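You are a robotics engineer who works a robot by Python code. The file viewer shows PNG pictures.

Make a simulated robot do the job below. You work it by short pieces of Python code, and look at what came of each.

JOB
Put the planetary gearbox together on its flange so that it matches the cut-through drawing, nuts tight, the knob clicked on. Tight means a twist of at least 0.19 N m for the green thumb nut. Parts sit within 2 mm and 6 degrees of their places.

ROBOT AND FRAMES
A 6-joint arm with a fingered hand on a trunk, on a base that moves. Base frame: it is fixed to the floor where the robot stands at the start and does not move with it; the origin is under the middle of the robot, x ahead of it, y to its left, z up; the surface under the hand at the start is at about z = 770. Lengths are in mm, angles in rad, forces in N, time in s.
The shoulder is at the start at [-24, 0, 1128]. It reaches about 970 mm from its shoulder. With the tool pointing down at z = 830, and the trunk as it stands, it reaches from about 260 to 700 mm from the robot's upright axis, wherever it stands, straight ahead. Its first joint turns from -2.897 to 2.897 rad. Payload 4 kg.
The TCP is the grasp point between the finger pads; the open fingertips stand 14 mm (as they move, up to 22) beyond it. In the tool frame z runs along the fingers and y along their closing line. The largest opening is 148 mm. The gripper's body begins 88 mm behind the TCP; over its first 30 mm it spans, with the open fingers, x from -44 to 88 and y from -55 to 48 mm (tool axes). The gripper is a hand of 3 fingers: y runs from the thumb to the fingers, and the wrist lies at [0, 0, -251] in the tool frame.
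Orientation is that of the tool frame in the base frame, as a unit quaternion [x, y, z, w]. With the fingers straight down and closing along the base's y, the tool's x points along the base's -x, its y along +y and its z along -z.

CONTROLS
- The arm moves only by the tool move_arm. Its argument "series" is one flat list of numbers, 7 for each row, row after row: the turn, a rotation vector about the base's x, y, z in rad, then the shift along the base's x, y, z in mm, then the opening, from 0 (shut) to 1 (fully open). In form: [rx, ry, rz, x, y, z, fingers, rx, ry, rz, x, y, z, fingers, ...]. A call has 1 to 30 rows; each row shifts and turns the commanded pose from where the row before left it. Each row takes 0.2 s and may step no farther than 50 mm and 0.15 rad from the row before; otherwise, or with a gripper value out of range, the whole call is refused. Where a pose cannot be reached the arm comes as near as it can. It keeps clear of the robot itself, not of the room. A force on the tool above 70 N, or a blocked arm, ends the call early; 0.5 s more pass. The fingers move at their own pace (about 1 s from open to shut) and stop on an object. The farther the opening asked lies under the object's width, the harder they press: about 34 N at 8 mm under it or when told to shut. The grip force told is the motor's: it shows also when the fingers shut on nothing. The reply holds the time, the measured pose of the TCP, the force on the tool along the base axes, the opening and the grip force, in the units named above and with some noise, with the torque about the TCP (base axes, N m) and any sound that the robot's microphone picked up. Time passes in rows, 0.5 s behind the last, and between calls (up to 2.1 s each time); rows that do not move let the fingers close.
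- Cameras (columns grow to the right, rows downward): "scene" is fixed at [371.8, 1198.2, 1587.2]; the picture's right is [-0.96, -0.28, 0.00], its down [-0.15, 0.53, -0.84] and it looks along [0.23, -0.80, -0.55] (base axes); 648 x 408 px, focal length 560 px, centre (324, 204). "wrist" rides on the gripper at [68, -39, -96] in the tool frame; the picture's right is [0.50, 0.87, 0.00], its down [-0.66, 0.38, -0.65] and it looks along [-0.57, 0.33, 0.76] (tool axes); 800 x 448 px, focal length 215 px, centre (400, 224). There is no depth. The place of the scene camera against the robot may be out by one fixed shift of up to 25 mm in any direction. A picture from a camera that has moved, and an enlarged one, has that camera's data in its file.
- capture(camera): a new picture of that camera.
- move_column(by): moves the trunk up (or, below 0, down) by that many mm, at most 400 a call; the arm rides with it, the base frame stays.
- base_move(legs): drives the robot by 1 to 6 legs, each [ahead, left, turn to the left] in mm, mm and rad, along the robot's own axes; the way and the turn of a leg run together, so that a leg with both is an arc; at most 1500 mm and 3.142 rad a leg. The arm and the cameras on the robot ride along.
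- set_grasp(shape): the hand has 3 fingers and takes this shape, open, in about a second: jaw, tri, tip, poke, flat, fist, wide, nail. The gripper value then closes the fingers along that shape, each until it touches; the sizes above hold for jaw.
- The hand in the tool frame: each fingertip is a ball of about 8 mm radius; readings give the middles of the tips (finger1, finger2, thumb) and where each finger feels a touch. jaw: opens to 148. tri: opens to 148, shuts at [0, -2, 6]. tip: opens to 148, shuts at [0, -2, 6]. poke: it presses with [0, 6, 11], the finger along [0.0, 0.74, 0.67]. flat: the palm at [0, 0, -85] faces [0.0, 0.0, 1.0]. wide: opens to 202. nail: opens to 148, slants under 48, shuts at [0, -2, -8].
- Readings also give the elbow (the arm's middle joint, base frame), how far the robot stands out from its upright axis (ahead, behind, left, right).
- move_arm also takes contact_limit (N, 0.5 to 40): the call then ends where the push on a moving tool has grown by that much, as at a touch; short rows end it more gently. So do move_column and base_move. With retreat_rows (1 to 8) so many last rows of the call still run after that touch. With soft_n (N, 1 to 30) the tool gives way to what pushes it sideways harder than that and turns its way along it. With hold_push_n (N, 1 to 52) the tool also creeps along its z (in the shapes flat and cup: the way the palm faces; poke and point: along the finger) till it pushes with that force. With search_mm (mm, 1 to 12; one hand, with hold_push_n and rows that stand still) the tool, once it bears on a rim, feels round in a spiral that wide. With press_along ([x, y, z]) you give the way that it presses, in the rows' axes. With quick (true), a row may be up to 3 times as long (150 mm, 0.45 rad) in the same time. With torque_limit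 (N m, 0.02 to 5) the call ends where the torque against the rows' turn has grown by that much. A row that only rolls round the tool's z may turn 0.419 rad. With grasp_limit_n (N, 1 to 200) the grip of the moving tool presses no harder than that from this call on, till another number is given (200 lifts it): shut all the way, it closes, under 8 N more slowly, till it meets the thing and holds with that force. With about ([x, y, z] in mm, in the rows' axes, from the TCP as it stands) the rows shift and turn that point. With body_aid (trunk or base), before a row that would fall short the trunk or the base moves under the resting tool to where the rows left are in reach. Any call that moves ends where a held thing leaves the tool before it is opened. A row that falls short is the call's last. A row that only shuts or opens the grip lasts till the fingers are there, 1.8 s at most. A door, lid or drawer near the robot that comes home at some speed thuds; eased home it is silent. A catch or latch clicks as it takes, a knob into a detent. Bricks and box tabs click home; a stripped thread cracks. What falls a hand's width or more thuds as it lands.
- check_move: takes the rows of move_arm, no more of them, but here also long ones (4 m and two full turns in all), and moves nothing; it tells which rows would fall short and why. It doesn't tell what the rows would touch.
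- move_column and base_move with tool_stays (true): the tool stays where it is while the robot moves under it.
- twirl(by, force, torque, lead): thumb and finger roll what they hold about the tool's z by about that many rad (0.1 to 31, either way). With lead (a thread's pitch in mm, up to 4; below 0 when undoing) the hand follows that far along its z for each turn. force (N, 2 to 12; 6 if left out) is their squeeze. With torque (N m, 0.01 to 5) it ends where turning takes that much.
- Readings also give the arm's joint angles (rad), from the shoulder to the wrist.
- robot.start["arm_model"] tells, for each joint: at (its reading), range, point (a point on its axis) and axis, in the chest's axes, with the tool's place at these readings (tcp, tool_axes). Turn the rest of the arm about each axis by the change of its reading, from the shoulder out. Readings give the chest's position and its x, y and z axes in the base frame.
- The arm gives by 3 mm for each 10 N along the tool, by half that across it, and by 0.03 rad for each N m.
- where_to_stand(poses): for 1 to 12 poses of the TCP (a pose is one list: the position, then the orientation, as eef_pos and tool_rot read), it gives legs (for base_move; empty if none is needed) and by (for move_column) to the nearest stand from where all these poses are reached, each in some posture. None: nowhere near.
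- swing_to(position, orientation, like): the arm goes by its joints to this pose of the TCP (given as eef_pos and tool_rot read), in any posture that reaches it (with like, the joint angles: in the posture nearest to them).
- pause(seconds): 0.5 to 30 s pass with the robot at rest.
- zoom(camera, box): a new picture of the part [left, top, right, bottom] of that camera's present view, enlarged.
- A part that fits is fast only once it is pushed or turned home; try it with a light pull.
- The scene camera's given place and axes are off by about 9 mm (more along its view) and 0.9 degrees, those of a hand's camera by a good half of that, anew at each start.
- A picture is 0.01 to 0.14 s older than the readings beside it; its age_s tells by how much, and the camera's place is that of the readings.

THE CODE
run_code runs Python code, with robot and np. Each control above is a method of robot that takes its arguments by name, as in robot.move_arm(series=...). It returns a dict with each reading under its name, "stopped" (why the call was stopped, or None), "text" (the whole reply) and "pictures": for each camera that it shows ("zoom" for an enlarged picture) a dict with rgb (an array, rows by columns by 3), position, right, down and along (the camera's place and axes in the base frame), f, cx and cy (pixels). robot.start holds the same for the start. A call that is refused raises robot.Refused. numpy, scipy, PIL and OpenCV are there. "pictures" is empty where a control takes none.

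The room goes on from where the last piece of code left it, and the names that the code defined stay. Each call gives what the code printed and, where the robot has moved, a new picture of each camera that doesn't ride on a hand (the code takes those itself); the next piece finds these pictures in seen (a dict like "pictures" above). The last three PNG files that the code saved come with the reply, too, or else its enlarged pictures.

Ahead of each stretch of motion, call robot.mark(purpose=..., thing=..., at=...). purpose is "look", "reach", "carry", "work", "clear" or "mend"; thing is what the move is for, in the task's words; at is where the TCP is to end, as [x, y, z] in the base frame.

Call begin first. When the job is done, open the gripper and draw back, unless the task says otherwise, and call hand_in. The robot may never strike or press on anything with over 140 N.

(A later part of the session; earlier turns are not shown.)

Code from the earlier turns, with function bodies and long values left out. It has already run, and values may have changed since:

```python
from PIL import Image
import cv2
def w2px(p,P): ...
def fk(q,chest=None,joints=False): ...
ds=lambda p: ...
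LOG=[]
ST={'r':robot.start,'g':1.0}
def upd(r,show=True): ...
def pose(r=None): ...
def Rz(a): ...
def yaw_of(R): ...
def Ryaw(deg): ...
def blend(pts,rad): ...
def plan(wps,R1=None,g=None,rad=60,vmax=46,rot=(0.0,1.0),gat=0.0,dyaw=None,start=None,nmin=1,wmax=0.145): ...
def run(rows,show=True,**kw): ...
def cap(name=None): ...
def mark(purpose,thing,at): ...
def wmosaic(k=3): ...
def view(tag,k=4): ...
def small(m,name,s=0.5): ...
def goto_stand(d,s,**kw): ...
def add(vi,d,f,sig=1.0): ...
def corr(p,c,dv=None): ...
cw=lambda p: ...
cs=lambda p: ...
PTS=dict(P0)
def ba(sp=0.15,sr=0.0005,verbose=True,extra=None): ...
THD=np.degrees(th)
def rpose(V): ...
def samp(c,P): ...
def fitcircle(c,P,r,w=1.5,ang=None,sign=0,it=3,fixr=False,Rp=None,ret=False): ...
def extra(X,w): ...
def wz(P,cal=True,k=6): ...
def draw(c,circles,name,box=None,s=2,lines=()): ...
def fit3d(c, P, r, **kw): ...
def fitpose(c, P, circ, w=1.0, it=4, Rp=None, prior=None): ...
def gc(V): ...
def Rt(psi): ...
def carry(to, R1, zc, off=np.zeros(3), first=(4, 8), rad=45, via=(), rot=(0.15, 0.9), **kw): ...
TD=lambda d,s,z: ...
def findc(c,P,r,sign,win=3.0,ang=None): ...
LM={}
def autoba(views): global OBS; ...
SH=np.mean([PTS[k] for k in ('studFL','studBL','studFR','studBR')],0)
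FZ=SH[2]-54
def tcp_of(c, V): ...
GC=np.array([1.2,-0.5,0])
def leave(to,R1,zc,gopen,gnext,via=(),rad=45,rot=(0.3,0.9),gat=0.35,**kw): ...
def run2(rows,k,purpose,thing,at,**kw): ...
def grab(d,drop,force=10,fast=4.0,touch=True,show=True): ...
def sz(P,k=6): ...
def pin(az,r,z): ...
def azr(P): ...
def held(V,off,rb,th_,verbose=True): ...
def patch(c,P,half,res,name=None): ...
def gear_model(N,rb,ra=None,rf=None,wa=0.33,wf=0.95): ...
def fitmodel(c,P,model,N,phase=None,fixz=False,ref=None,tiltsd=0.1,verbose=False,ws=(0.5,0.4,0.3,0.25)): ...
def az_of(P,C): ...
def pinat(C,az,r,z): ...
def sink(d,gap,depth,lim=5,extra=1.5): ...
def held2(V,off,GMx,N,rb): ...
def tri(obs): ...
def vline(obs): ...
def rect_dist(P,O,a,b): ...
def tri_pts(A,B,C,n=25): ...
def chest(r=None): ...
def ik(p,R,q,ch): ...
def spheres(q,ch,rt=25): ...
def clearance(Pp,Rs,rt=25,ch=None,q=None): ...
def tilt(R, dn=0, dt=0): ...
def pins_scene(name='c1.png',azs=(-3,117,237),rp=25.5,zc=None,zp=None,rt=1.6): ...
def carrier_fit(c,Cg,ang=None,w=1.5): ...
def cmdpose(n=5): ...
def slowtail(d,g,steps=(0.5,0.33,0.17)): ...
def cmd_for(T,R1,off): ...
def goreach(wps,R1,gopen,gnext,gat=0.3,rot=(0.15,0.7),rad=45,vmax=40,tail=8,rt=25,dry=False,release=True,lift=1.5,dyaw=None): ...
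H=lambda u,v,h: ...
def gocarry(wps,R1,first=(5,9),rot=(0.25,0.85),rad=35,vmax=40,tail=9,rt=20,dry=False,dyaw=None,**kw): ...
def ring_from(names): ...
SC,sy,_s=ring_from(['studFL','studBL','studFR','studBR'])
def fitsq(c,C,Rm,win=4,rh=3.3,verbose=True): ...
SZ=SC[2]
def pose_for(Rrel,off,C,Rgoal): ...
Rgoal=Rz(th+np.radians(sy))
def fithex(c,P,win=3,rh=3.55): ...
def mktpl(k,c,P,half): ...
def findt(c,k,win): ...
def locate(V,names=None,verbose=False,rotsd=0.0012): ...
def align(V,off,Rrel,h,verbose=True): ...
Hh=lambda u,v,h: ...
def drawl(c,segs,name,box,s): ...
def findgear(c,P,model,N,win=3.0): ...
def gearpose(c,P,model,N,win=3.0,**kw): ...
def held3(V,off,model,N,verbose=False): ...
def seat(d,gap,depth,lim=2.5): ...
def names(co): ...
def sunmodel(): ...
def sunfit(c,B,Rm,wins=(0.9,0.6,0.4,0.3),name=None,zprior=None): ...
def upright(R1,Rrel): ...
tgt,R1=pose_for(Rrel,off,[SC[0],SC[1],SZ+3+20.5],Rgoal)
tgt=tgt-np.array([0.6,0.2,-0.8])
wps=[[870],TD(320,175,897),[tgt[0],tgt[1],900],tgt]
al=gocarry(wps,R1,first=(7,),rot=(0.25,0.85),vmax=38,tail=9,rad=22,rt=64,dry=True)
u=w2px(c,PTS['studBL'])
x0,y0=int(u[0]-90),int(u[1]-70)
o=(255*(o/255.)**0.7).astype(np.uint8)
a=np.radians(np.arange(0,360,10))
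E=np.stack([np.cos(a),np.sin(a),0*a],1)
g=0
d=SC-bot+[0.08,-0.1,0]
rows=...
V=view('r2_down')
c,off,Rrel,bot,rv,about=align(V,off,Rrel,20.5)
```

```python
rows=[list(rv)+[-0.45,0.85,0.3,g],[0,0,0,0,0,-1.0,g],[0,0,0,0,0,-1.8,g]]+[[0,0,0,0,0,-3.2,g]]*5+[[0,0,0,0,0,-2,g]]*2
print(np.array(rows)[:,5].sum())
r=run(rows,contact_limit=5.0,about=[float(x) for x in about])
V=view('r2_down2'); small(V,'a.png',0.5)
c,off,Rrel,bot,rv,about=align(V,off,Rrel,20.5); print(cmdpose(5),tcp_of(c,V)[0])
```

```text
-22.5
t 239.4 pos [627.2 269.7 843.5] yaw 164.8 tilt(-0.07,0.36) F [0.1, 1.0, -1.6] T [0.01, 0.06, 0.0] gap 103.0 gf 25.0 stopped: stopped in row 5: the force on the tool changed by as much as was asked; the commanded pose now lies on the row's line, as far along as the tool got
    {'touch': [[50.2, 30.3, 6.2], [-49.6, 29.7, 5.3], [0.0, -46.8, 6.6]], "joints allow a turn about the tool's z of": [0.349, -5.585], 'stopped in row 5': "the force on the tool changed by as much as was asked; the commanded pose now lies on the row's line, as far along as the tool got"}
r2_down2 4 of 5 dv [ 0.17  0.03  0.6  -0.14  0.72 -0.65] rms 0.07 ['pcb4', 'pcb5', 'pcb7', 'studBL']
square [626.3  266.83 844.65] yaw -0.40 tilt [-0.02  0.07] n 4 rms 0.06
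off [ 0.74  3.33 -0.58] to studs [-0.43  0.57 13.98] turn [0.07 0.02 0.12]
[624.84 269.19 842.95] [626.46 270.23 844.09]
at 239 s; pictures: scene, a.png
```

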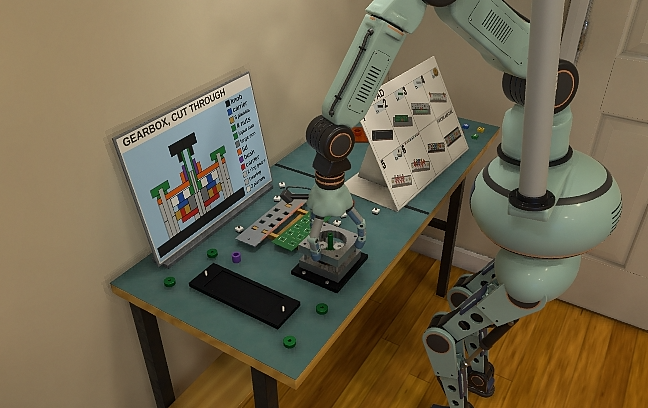

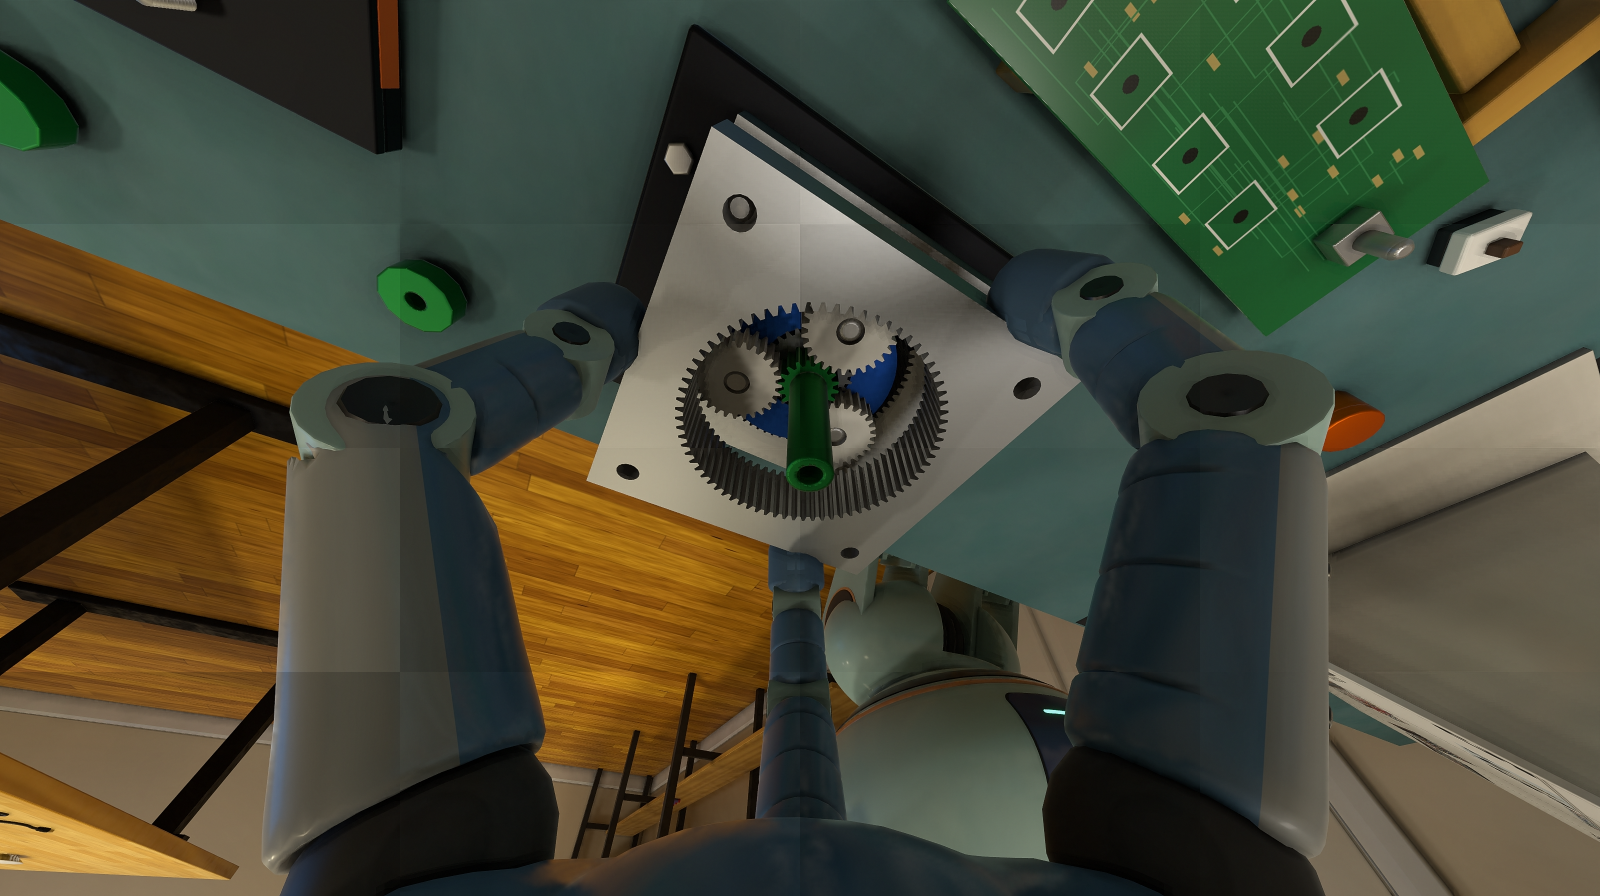

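```python
import linecache
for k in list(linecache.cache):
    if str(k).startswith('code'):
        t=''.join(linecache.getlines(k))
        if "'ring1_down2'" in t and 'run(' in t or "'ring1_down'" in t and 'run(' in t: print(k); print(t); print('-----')
r=robot.capture(camera='scene')
print([ (L['time'],L['eef_pos'],L['contact_force'],L['wrist_torque']) for L in LOG[-3:]])
```

```text
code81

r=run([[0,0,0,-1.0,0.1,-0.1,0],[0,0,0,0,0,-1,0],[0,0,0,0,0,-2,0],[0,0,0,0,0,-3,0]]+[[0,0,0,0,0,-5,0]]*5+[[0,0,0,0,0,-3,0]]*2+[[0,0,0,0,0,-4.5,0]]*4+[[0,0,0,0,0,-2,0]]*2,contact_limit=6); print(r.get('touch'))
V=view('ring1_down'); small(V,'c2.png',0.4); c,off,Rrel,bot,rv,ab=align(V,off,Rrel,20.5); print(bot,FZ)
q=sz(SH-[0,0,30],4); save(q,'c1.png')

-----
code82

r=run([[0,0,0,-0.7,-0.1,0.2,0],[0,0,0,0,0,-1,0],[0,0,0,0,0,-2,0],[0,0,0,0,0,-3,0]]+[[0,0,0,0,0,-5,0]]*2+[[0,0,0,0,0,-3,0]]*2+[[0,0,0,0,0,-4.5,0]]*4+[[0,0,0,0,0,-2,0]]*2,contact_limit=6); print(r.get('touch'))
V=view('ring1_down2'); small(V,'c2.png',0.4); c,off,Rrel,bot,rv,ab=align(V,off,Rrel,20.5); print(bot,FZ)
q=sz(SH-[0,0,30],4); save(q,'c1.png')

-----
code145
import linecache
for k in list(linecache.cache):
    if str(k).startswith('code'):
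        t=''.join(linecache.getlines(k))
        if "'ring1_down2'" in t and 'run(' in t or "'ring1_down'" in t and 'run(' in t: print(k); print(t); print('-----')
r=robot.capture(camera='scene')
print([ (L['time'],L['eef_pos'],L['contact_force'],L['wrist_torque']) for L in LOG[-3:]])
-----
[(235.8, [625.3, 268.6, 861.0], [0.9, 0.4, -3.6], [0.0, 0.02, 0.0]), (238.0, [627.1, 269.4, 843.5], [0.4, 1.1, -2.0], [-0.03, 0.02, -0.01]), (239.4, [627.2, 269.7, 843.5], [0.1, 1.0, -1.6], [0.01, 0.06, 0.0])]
at 239 s; pictures: none, as the robot has not moved
```

```python
rows=[[0,0,0,-0.25,0.35,1.5,g],[0,0,0,-0.3,0.4,0,g],[0,0,0,0,0,-1.0,g],[0,0,0,0,0,-1.5,g]]+[[0,0,0,0,0,-3.2,g]]*5+[[0,0,0,0,0,-2,g]]*3
print(np.array(rows)[:,5].sum())
r=run(rows,contact_limit=5.0)
V=view('r2_down3'); small(V,'a.png',0.5)
c,off,Rrel,bot,rv,about=align(V,off,Rrel,20.5); print(cmdpose(5),tcp_of(c,V)[0])
```

```text
-23.0
t 241.1 pos [625.3 269.8 842.9] yaw 164.8 tilt(0.05,0.34) F [0.6, 0.2, -1.6] T [0.02, 0.0, 0.02] gap 103.3 gf 25.2 stopped: stopped in row 6: the force on the tool changed by as much as was asked; the commanded pose now lies on the row's line, as far along as the tool got
    {'touch': [[50.3, 30.1, 5.8], [-50.3, 28.2, 6.2], [0.1, -46.2, 7.9]], "joints allow a turn about the tool's z of": [0.349, -5.585], 'stopped in row 6': "the force on the tool changed by as much as was asked; the commanded pose now lies on the row's line, as far along as the tool got"}
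r2_down3 4 of 4 dv [ 0.17 -0.28  2.55  0.5   0.42 -0.32] rms 0.09 ['pcb4', 'pcb5', 'pcb7', 'studBL']
square [625.32 266.96 844.77] yaw -0.31 tilt [0.02 0.05] n 4 rms 0.06
off [ 0.77  3.48 -0.48] to studs [ 0.56  0.43 13.86] turn [ 0.05 -0.02  0.03]
[624.3  269.86 843.41] [625.49 270.52 844.31]
at 241 s; pictures: scene, a.png
```

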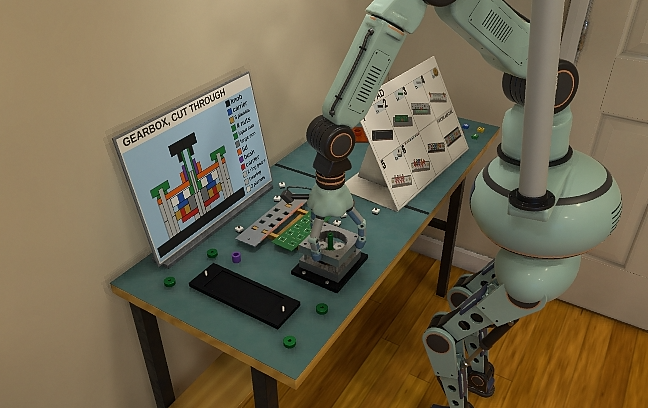

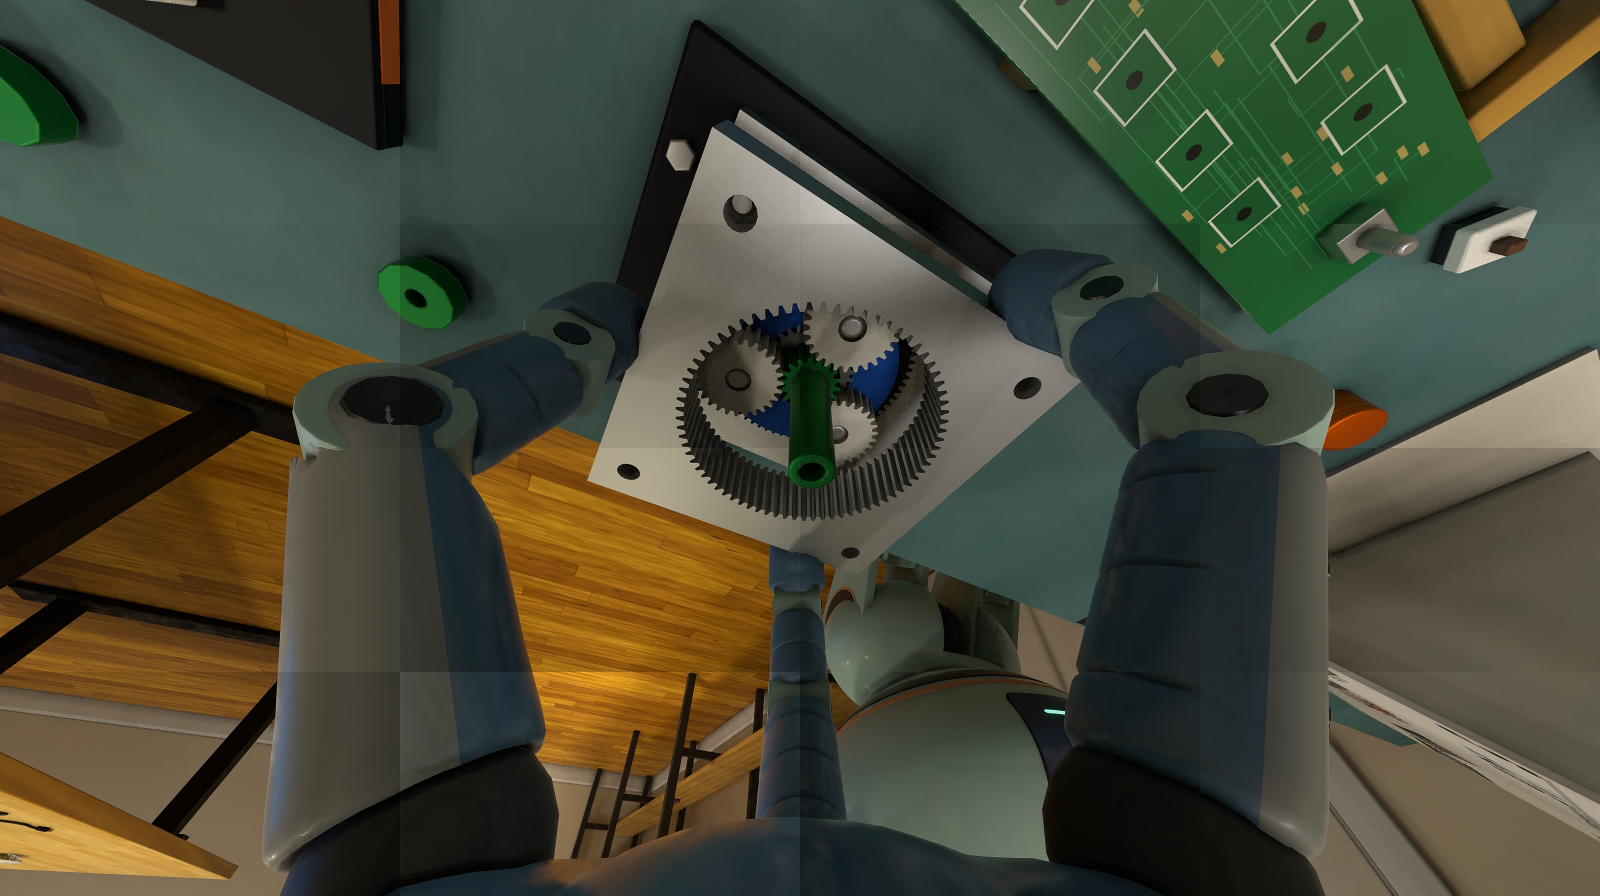

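```python
rows=[[0,0,0,0.22,0.2,0,g]]*4+[[0,0,0,0,0,0,g]]*9
r=run(rows,hold_push_n=3.0)
print(r['text'][:900])
V=view('r2_down4'); small(V,'a.png',0.5)
p,R=pose()
c,off,Rrel,bot,rv,about=align(V,off,Rrel,20.5); print(cmdpose(5),tcp_of(c,V)[0])
```

```text
t 243.8 pos [624.6 270.7 843.6] yaw 164.8 tilt(0.05,0.34) F [-0.6, 1.3, -0.4] T [-0.04, 0.02, 0.0] gap 103.7 gf 25.1 stopped: None
    {'mean force': [-0.55, 0.49, -0.19], 'touch': [[50.0, 30.1, 5.6], [-50.0, 31.0, 6.0], [0.1, -46.1, 6.9]], "joints allow a turn about the tool's z of": [0.349, -5.585]}
time: 243.8
eef_pos: [624.6, 270.7, 843.6]
tool_rot: [0.991, -0.132, 0.0, -0.003]
contact_force: [-0.6, 1.3, -0.4]
mean force: [-0.55, 0.49, -0.19]
wrist_torque: [-0.04, 0.02, 0.0]
finger_gap: 103.7
grasp_force: 25.1
shape: tip
fingertips: [[54.1, 29.8, 5.6], [-55.1, 29.8, 6.2], [0.3, -51.3, 7.8]]
touch: [[50.0, 30.1, 5.6], [-50.0, 31.0, 6.0], [0.1, -46.1, 6.9]]
joint angles: [-0.96, 0.698, 0.0, 1.824, -0.197, 0.55, 2.688]
elbow: [479.6, 111.6, 1368.8]
joints allow a turn about the tool's z of: [0.349, -5.585]
trunk travel left (down, up): [-278.0, 39.0]
robot x, y, heading: [263.5, -57.6, -0.275]
stands out: [356.0, 276.0, 492.0, 260.0]
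chest position: [211.9, -39.9, 1132.1]
chest axes: [[0.9548, -0.2677, -0.1293], [0.2699, 0.9629, 0.0], [0.1245, -0.0349, 0.9916]]
r2_down4 4 of 4 dv [ 0.92 -0.76  1.25  0.82  0.31  0.88] rms 0.16 ['pcb4', 'pcb5', 'pcb7', 'studBL']
square [626.17 266.78 844.81] yaw -0.28 tilt [0.11 0.12] n 4 rms 0.03
off [ 0.77  3.89 -0.56] to studs [-0.26  0.63 13.82] turn [ 0.12 -0.11 -0.  ]
[626.08 269.77 843.02] [626.45 270.74 844.27]
at 244 s; pictures: scene, a.png
```

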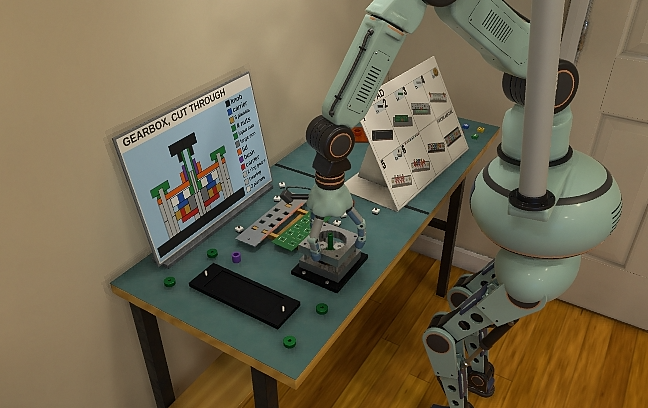

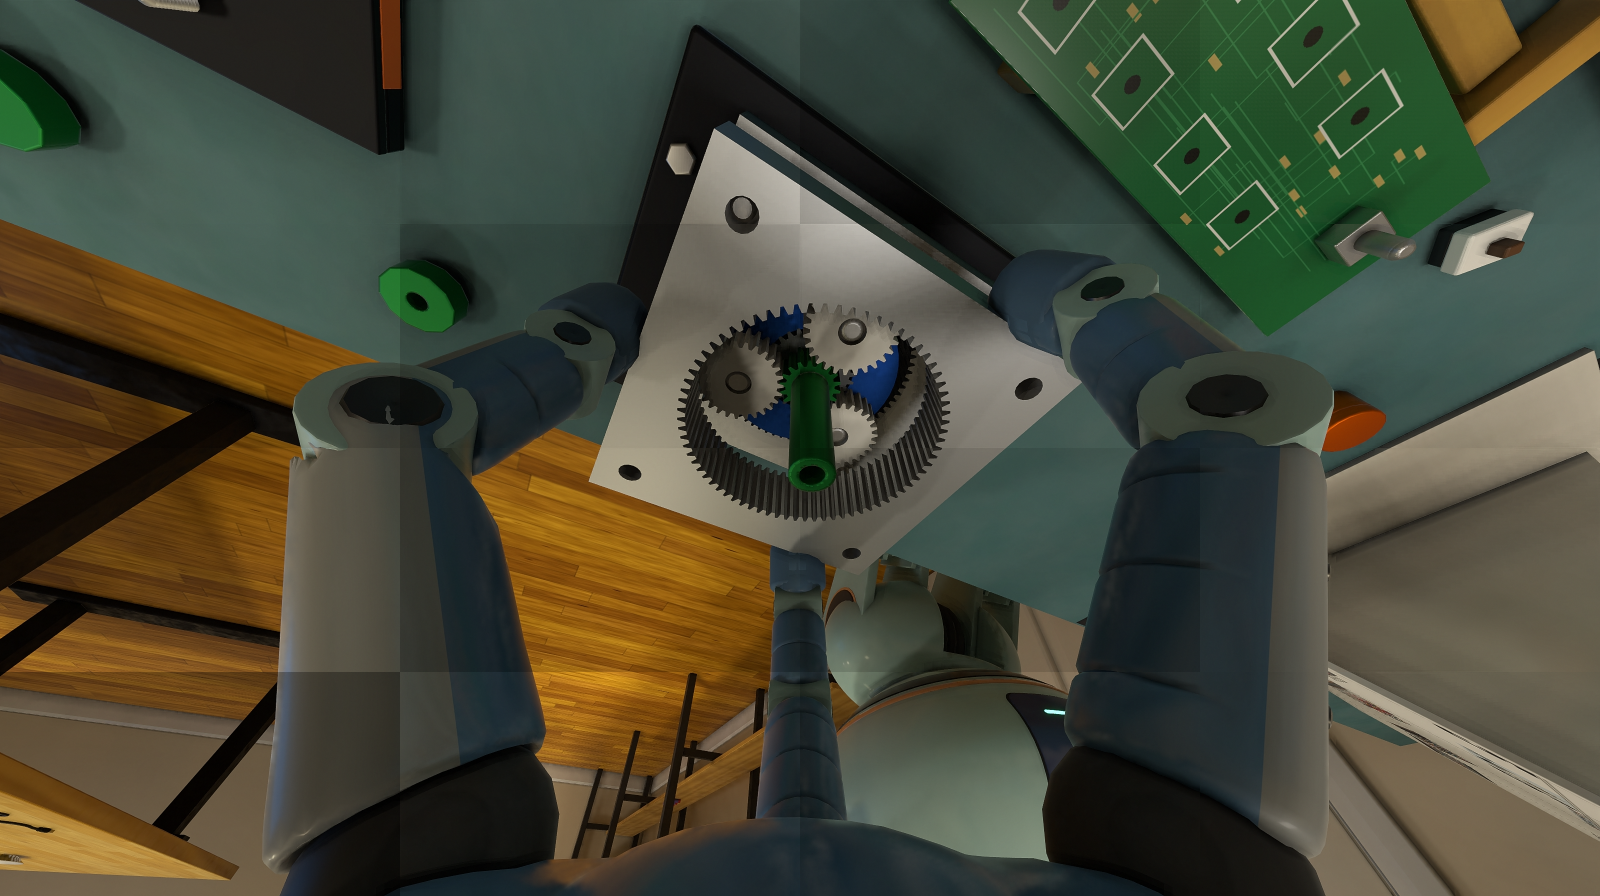

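```python
rows=[[0,0,0,-0.06,0.26,0,g]]*6+[[0,0,0,0,0,0,g]]*8
r=run(rows,hold_push_n=2.5)
V=view('r2_down5'); small(V,'a.png',0.5)
c,off,Rrel,bot,rv,about=align(V,off,Rrel,20.5); print(cmdpose(5),tcp_of(c,V)[0])
```

```text
t 246.9 pos [626.7 271.2 835.6] yaw 164.7 tilt(-0.07,0.36) F [-0.6, 0.0, -3.0] T [0.03, -0.01, 0.01] gap 103.9 gf 24.9 stopped: None
    {'mean force': [-0.08, -0.48, -2.95], 'touch': [[49.6, 29.6, 6.1], [-50.2, 30.5, 6.0], [-0.3, -45.3, 6.9]], "joints allow a turn about the tool's z of": [0.349, -5.585]}
r2_down5 7 of 8 dv [-0.42 -1.34 -0.46 -0.64  0.59  0.51] rms 0.14 ['pcb4', 'pcb5', 'pcb7', 'studFL', 'studBL', 'studFR', 'studBR']
square [625.89 267.79 836.2 ] yaw -0.27 tilt [-0.    0.14] n 4 rms 0.07
off [ 0.92  4.39 -0.36] to studs [-0.01 -0.37 22.43] turn [ 0.14  0.   -0.02]
[625.51 271.56 836.15] [626.16 272.27 835.86]
at 247 s; pictures: scene, a.png
```

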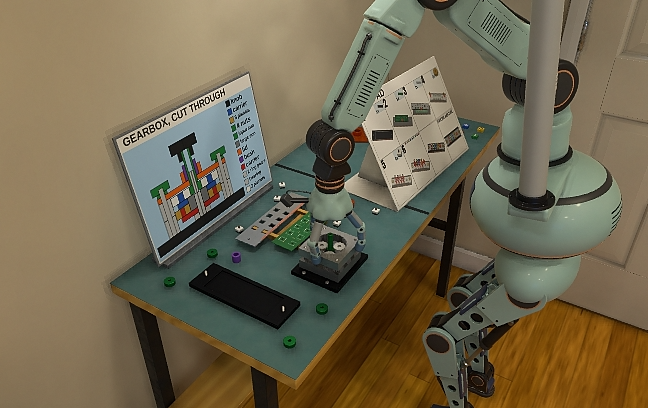

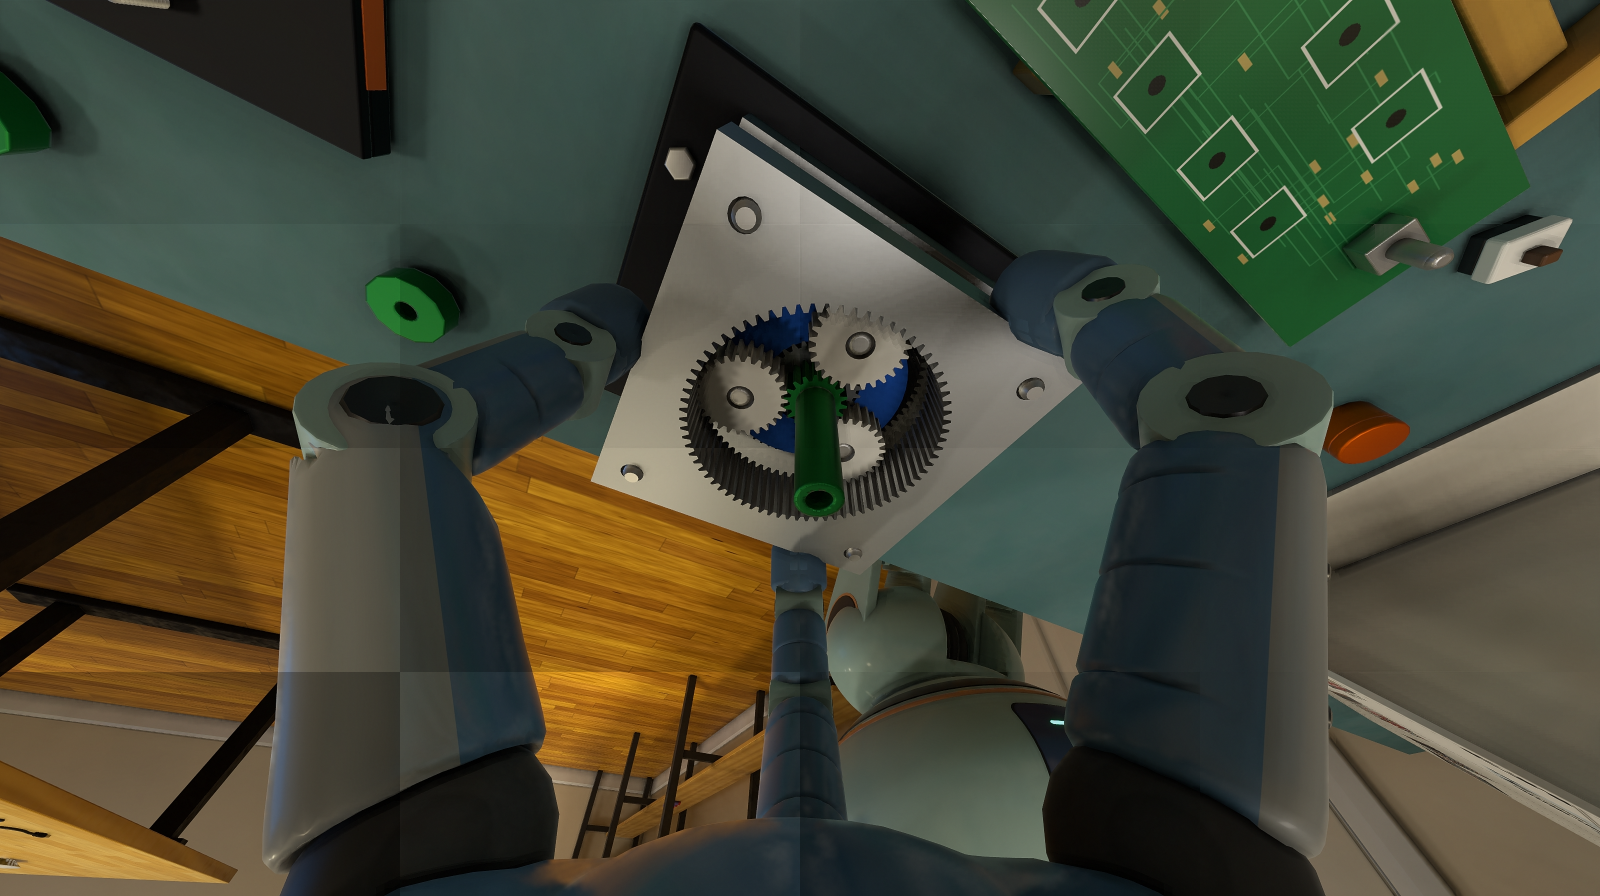

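```python
rows=[[0,0,0,0,-0.2,-3,g]]+[[0,0,0,0,0,-4,g]]*2+[[0,0,0,0,0,-1.8,g]]*3
r=run(rows,contact_limit=4.0)
V=view('r2_seat'); small(V,'a.png',0.5)
c,off,Rrel,bot,rv,about=align(V,off,Rrel,20.5); print(bot,FZ+20.5)
```

```text
t 248.8 pos [625.3 272.3 823.2] yaw 164.9 tilt(0.16,0.33) F [-1.9, 0.2, -1.6] T [0.1, 0.02, 0.07] gap 87.8 gf 25.1 stopped: stopped in row 6: the force on the tool changed by as much as was asked; the commanded pose now lies on the row's line, as far along as the tool got
    {'touch': [[51.2, 25.9, 5.6], [-48.7, 25.2, 5.6], [0.2, -44.9, 5.7]], "joints allow a turn about the tool's z of": [0.349, -5.585], 'stopped in row 6': "the force on the tool changed by as much as was asked; the commanded pose now lies on the row's line, as far along as the tool got"}
r2_seat 8 of 9 dv [ 0.26 -1.46  0.32 -0.89 -0.57  0.07] rms 0.67 ['pcb4', 'pcb5', 'pcb7', 'studFL', 'studBL', 'studFR', 'studBR', 'hexBL']
only 1
off [-0.33  5.49  0.17] to studs [ 0.76 -0.12 35.76] turn [-0.02  2.6  -1.03]
[625.12 267.49 802.37] 802.9868737771423
at 249 s; pictures: scene, a.png
```

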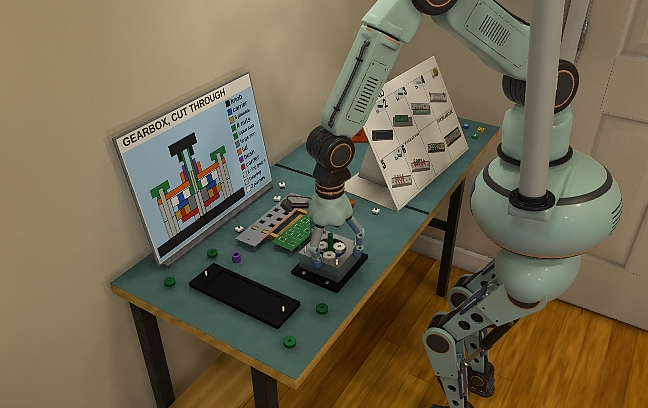

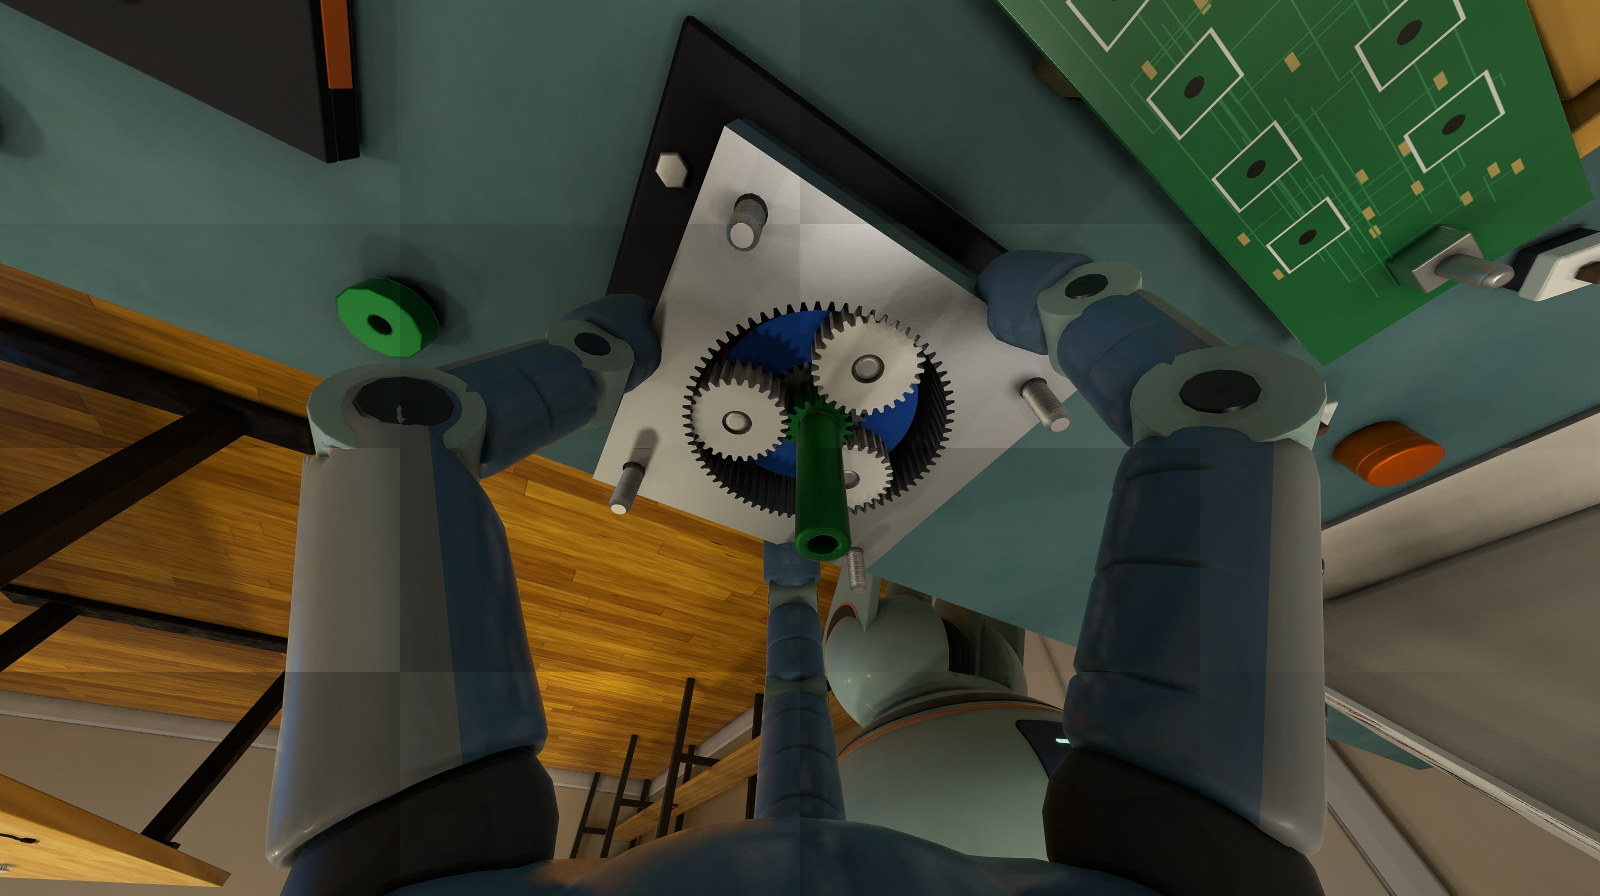

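```python
LC=TD(356.8,-177.8,788.8); R1=Rt(-178.4)
tgt=LC-R1@GC; tgt[2]=809
wps=[[897],TD(318,170,890),TD(340,10,880),np.r_[tgt[:2],860],tgt]
al=goreach(wps,R1,128,42,gat=0.3,rot=(0.2,0.8),rad=35,rt=70,vmax=46,dry=True)
mark('reach','lid',tgt)
r=run(al)
V=view('lid_pre'); small(V,'a.png',0.5)
c=cw(V); p,R=rpose(V)
Cl,Rl=fitsq(c,np.r_[LC[:2],776.9],Rz(np.radians(THD+31.6)),rh=3.5); print(R.T@(Cl-p),Cl-gc(V), np.degrees(yaw_of(R))-THD)
f=findc(c,np.r_[Cl[:2],Cl[2]+12],10.2,0,win=2); print(f)
z=sz(SH,6); im=cv2.resize(z['rgb'],None,fx=2,fy=2,interpolation=cv2.INTER_CUBIC)
for sx,sy_ in ((1,1),(1,-1),(-1,1),(-1,-1)):
  for h in (20.5,41):
    u=w2px(z,np.r_[SC[:2],FZ+h]+Rgoal@[50*sx,50*sy_,0])*2; cv2.circle(im,(int(u[0]),int(u[1])),2,(255,0,255),-1)
Image.fromarray(im).save('c.png')
```

```text
{'card': (59.9, 'finger', 9), 'gusset': (39.2, 'finger', 12), 'wall': (37.6, 'camera', 19), 'board': (44.4, 'camera', 11)} ikerr 0.0 q min [-0.96  0.54  0.    1.48 -0.21  0.51  1.15] max [0.33 0.86 0.   1.89 0.07 0.73 2.7 ]
24 [(98.0, 425.2, 823), (98.0, 425.2, 837), (98.2, 425.0, 868), (116.6, 403.7, 896), (145.5, 370.1, 895), (174.5, 336.5, 895), (203.5, 302.9, 894), (232.4, 269.3, 893), (261.4, 235.7, 892), (290.3, 202.1, 891), (314.6, 165.3, 890), (324.6, 122.3, 887), (330.6, 78.4, 884), (336.6, 34.6, 882), (341.5, -9.4, 878), (345.3, -53.3, 873), (348.9, -97.3, 869), (352.5, -141.3, 864), (355.2, -173.2, 847), (355.6, -178.3, 825), (355.6, -178.3, 817)]
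t 249.4 pos [626.1 272.9 825. ] yaw 165.2 tilt(0.07,0.57) F [0.1, 1.6, 0.8] T [-0.01, 0.01, -0.02] gap 91.8 gf 0.1 stopped: stopped in row 1: the force on the tool passed its limit at 86 N (the readings are from after the stop); the commanded pose is now the measured one
    {'touch': [[50.4, 25.8, 5.9], [-48.6, 25.0, 6.4], None], "joints allow a turn about the tool's z of": [0.349, -5.585], 'stops so far': '1, the hardest at 86 N', 'stopped in row 1': 'the force on the tool passed its limit at 86 N (the readings are from after the stop); the commanded pose is now the measured one'}
only 0
[258.24 605.93  40.24] [  91.91 -651.78  -46.68] 180.19180860911766
None
at 249 s; hardest force stop 86 N; pictures: scene, a.png, c.png
```

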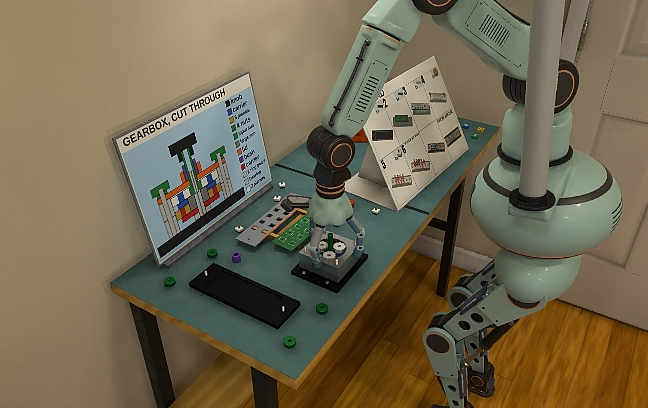

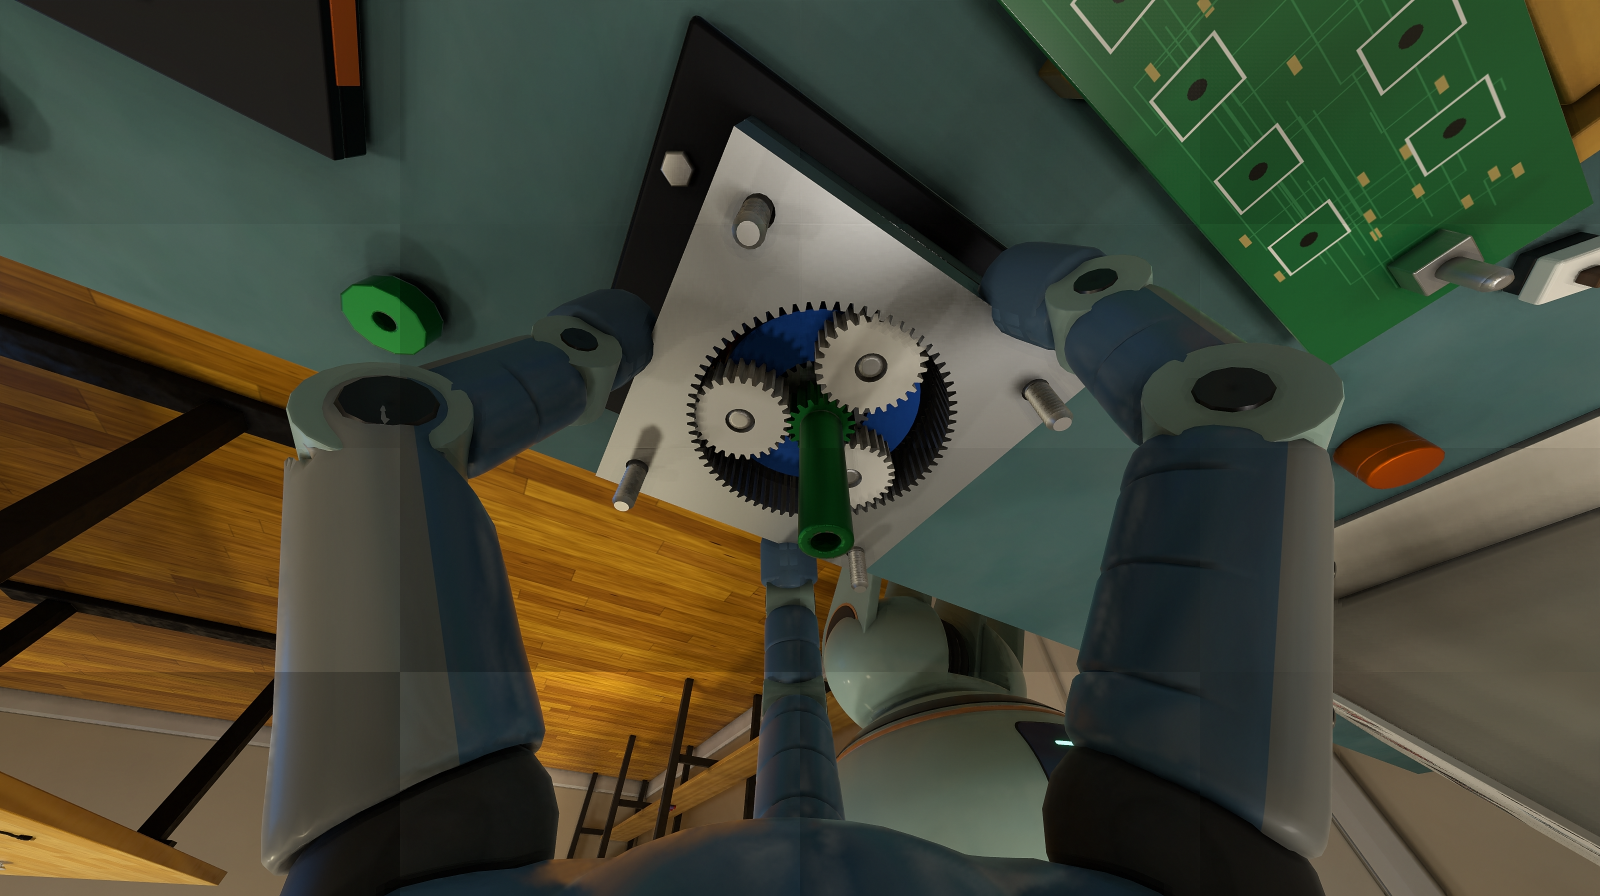

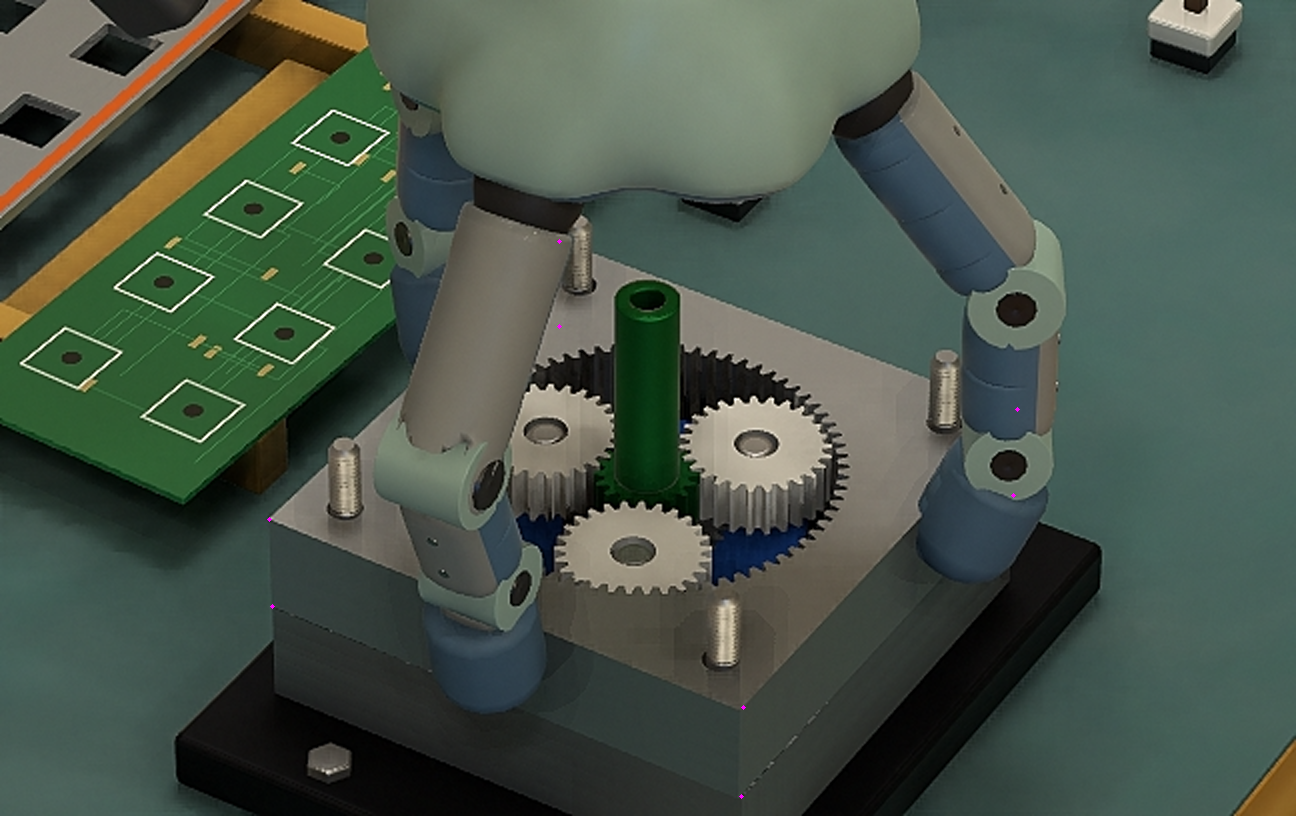

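```python
for L in LOG[-4:]:
    print(L['time'],L['eef_pos'],L['finger_gap'],L['grasp_force'],L['fingertips'],L.get('touch'),L['contact_force'])
print(r['text'])
print(ST['g']*148)
print(al[:3])
z=sz(SH+[0,0,-20],6)
```

```text
243.8 [624.6, 270.7, 843.6] 103.7 25.1 [[54.1, 29.8, 5.6], [-55.1, 29.8, 6.2], [0.3, -51.3, 7.8]] [[50.0, 30.1, 5.6], [-50.0, 31.0, 6.0], [0.1, -46.1, 6.9]] [-0.6, 1.3, -0.4]
246.9 [626.7, 271.2, 835.6] 103.9 24.9 [[54.6, 29.4, 6.3], [-53.8, 30.1, 6.3], [0.3, -51.3, 7.8]] [[49.6, 29.6, 6.1], [-50.2, 30.5, 6.0], [-0.3, -45.3, 6.9]] [-0.6, 0.0, -3.0]
248.8 [625.3, 272.3, 823.2] 87.8 25.1 [[51.8, 25.5, 5.5], [-51.6, 24.6, 6.0], [-0.2, -46.3, 5.9]] [[51.2, 25.9, 5.6], [-48.7, 25.2, 5.6], [0.2, -44.9, 5.7]] [-1.9, 0.2, -1.6]
249.4 [626.1, 272.9, 825.0] 91.8 0.1 [[53.5, 26.5, 6.0], [-53.1, 24.1, 6.2], [-0.3, -48.7, 6.7]] [[50.4, 25.8, 5.9], [-48.6, 25.0, 6.4], None] [0.1, 1.6, 0.8]
time: 249.4
eef_pos: [626.1, 272.9, 825.0]
tool_rot: [0.992, -0.129, 0.0, -0.005]
contact_force: [0.1, 1.6, 0.8]
wrist_torque: [-0.01, 0.01, -0.02]
finger_gap: 91.8
grasp_force: 0.1
shape: tip
fingertips: [[53.5, 26.5, 6.0], [-53.1, 24.1, 6.2], [-0.3, -48.7, 6.7]]
touch: [[50.4, 25.8, 5.9], [-48.6, 25.0, 6.4], -]
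joint angles: [-0.958, 0.742, 0.0, 1.817, -0.206, 0.508, 2.69]
elbow: [487.9, 118.8, 1354.6]
joints allow a turn about the tool's z of: [0.349, -5.585]
trunk travel left (down, up): [-278.0, 39.0]
robot x, y, heading: [263.5, -57.6, -0.275]
stands out: [354.0, 276.0, 494.0, 260.0]
chest position: [211.8, -40.1, 1132.1]
chest axes: [[0.9548, -0.2678, -0.1293], [0.2701, 0.9628, 0.0001], [0.1245, -0.035, 0.9916]]
stops so far: 1, the hardest at 86 N
stopped in row 1: the force on the tool passed its limit at 86 N (the readings are from after the stop); the commanded pose is now the measured one
42.0
[[0, 0, 0, 0, 0, 0, 0.8648648648648649], [0, 0, 0, 0, 0, 1.5, 0.8648648648648649], [0.0, 0.0, 0.0, 0.0, 0.0, 13.65061706687186, 0.8648648648648649]]
at 249 s; pictures: 1996_zoom.png
```

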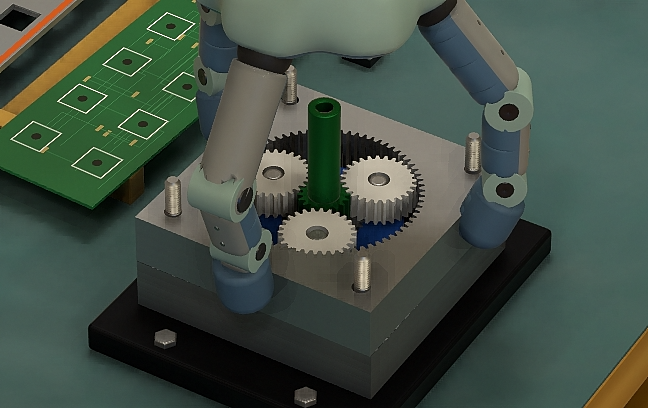

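```python
mark('clear','ring gear 2',pose()[0])
r=run([[0,0,0,0,0,0,128/148]]); print(r['fingertips'])
```

```text
t 251.7 pos [625.8 272.7 825. ] yaw 165.1 tilt(0.06,0.45) F [0.1, -0.1, -0.3] T [0.03, 0.01, 0.01] gap 128.9 gf 0.0 stopped: None
    {'mean force': [-2.03, 2.27, 0.98], "joints allow a turn about the tool's z of": [0.349, -5.585], 'stops so far': '1, the hardest at 86 N'}
[[61.4, 36.5, 5.6], [-63.1, 36.6, 6.7], [-0.6, -71.6, 6.5]]
at 252 s; pictures: scene
```

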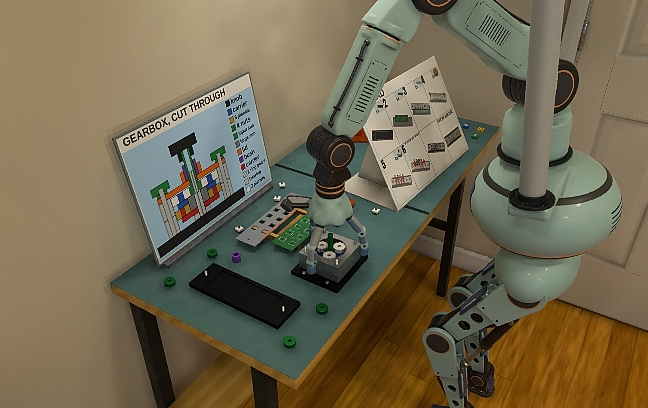

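```python
al=goreach(wps,R1,128,42,gat=0.3,rot=(0.2,0.8),rad=35,rt=70,vmax=46,dry=True,lift=5)
mark('reach','lid',tgt)
r=run(al[1:])
V=view('lid_pre'); small(V,'a.png',0.5)
c=cw(V); p,R=rpose(V)
Cl,Rl=fitsq(c,np.r_[LC[:2],776.9],Rz(np.radians(THD+31.6)),rh=3.5); print(R.T@(Cl-p),Cl-gc(V), np.degrees(yaw_of(R))-THD)
f=findc(c,np.r_[Cl[:2],Cl[2]+12],10.2,0,win=2); print(f)
z=sz(SH,6); im=cv2.resize(z['rgb'],None,fx=2,fy=2,interpolation=cv2.INTER_CUBIC)
for sx,sy_ in ((1,1),(1,-1),(-1,1),(-1,-1)):
  for h in (20.5,41):
    u=w2px(z,np.r_[SC[:2],FZ+h]+Rgoal@[50*sx,50*sy_,0])*2; cv2.circle(im,(int(u[0]),int(u[1])),2,(255,0,255),-1)
Image.fromarray(im).save('c.png')
```

```text
{'card': (60.4, 'finger', 9), 'gusset': (39.6, 'finger', 12), 'wall': (37.6, 'camera', 19), 'board': (44.7, 'camera', 11)} ikerr 0.0 q min [-0.97  0.54  0.    1.48 -0.2   0.52  1.15] max [0.33 0.86 0.   1.89 0.07 0.73 2.69]
24 [(97.0, 426.8, 828), (97.0, 426.8, 842), (97.6, 426.0, 872), (118.6, 401.6, 896), (147.5, 368.2, 895), (176.3, 334.7, 894), (205.1, 301.2, 894), (233.9, 267.7, 893), (262.7, 234.3, 892), (291.5, 200.8, 891), (315.2, 163.8, 889), (324.8, 120.9, 887), (330.8, 77.2, 884), (336.7, 33.5, 881), (341.6, -10.2, 878), (345.3, -54.0, 873), (348.9, -97.8, 869), (352.6, -141.6, 864), (355.2, -173.3, 847), (355.6, -178.3, 825), (355.6, -178.3, 817)]
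t 256.6 pos [ 715.5 -378.2  810.8] yaw 166.2 tilt(0.03,0.23) F [0.9, -0.4, -0.3] T [0.0, -0.01, -0.02] gap 41.4 gf 0.2 stopped: None
    {"joints allow a turn about the tool's z of": [1.745, -4.189], 'stops so far': '1, the hardest at 86 N'}
square [ 717.88 -378.25  775.63] yaw 31.48 tilt [-0.09  0.06] n 4 rms 0.14
[ 2.56  1.11 34.36] [  0.97  -1.85 -34.36] 181.23487419202252
(array([ 717.91, -378.29,  787.63]), 10.23, 1.0, 0.04)
at 257 s; pictures: scene, a.png, c.png
```

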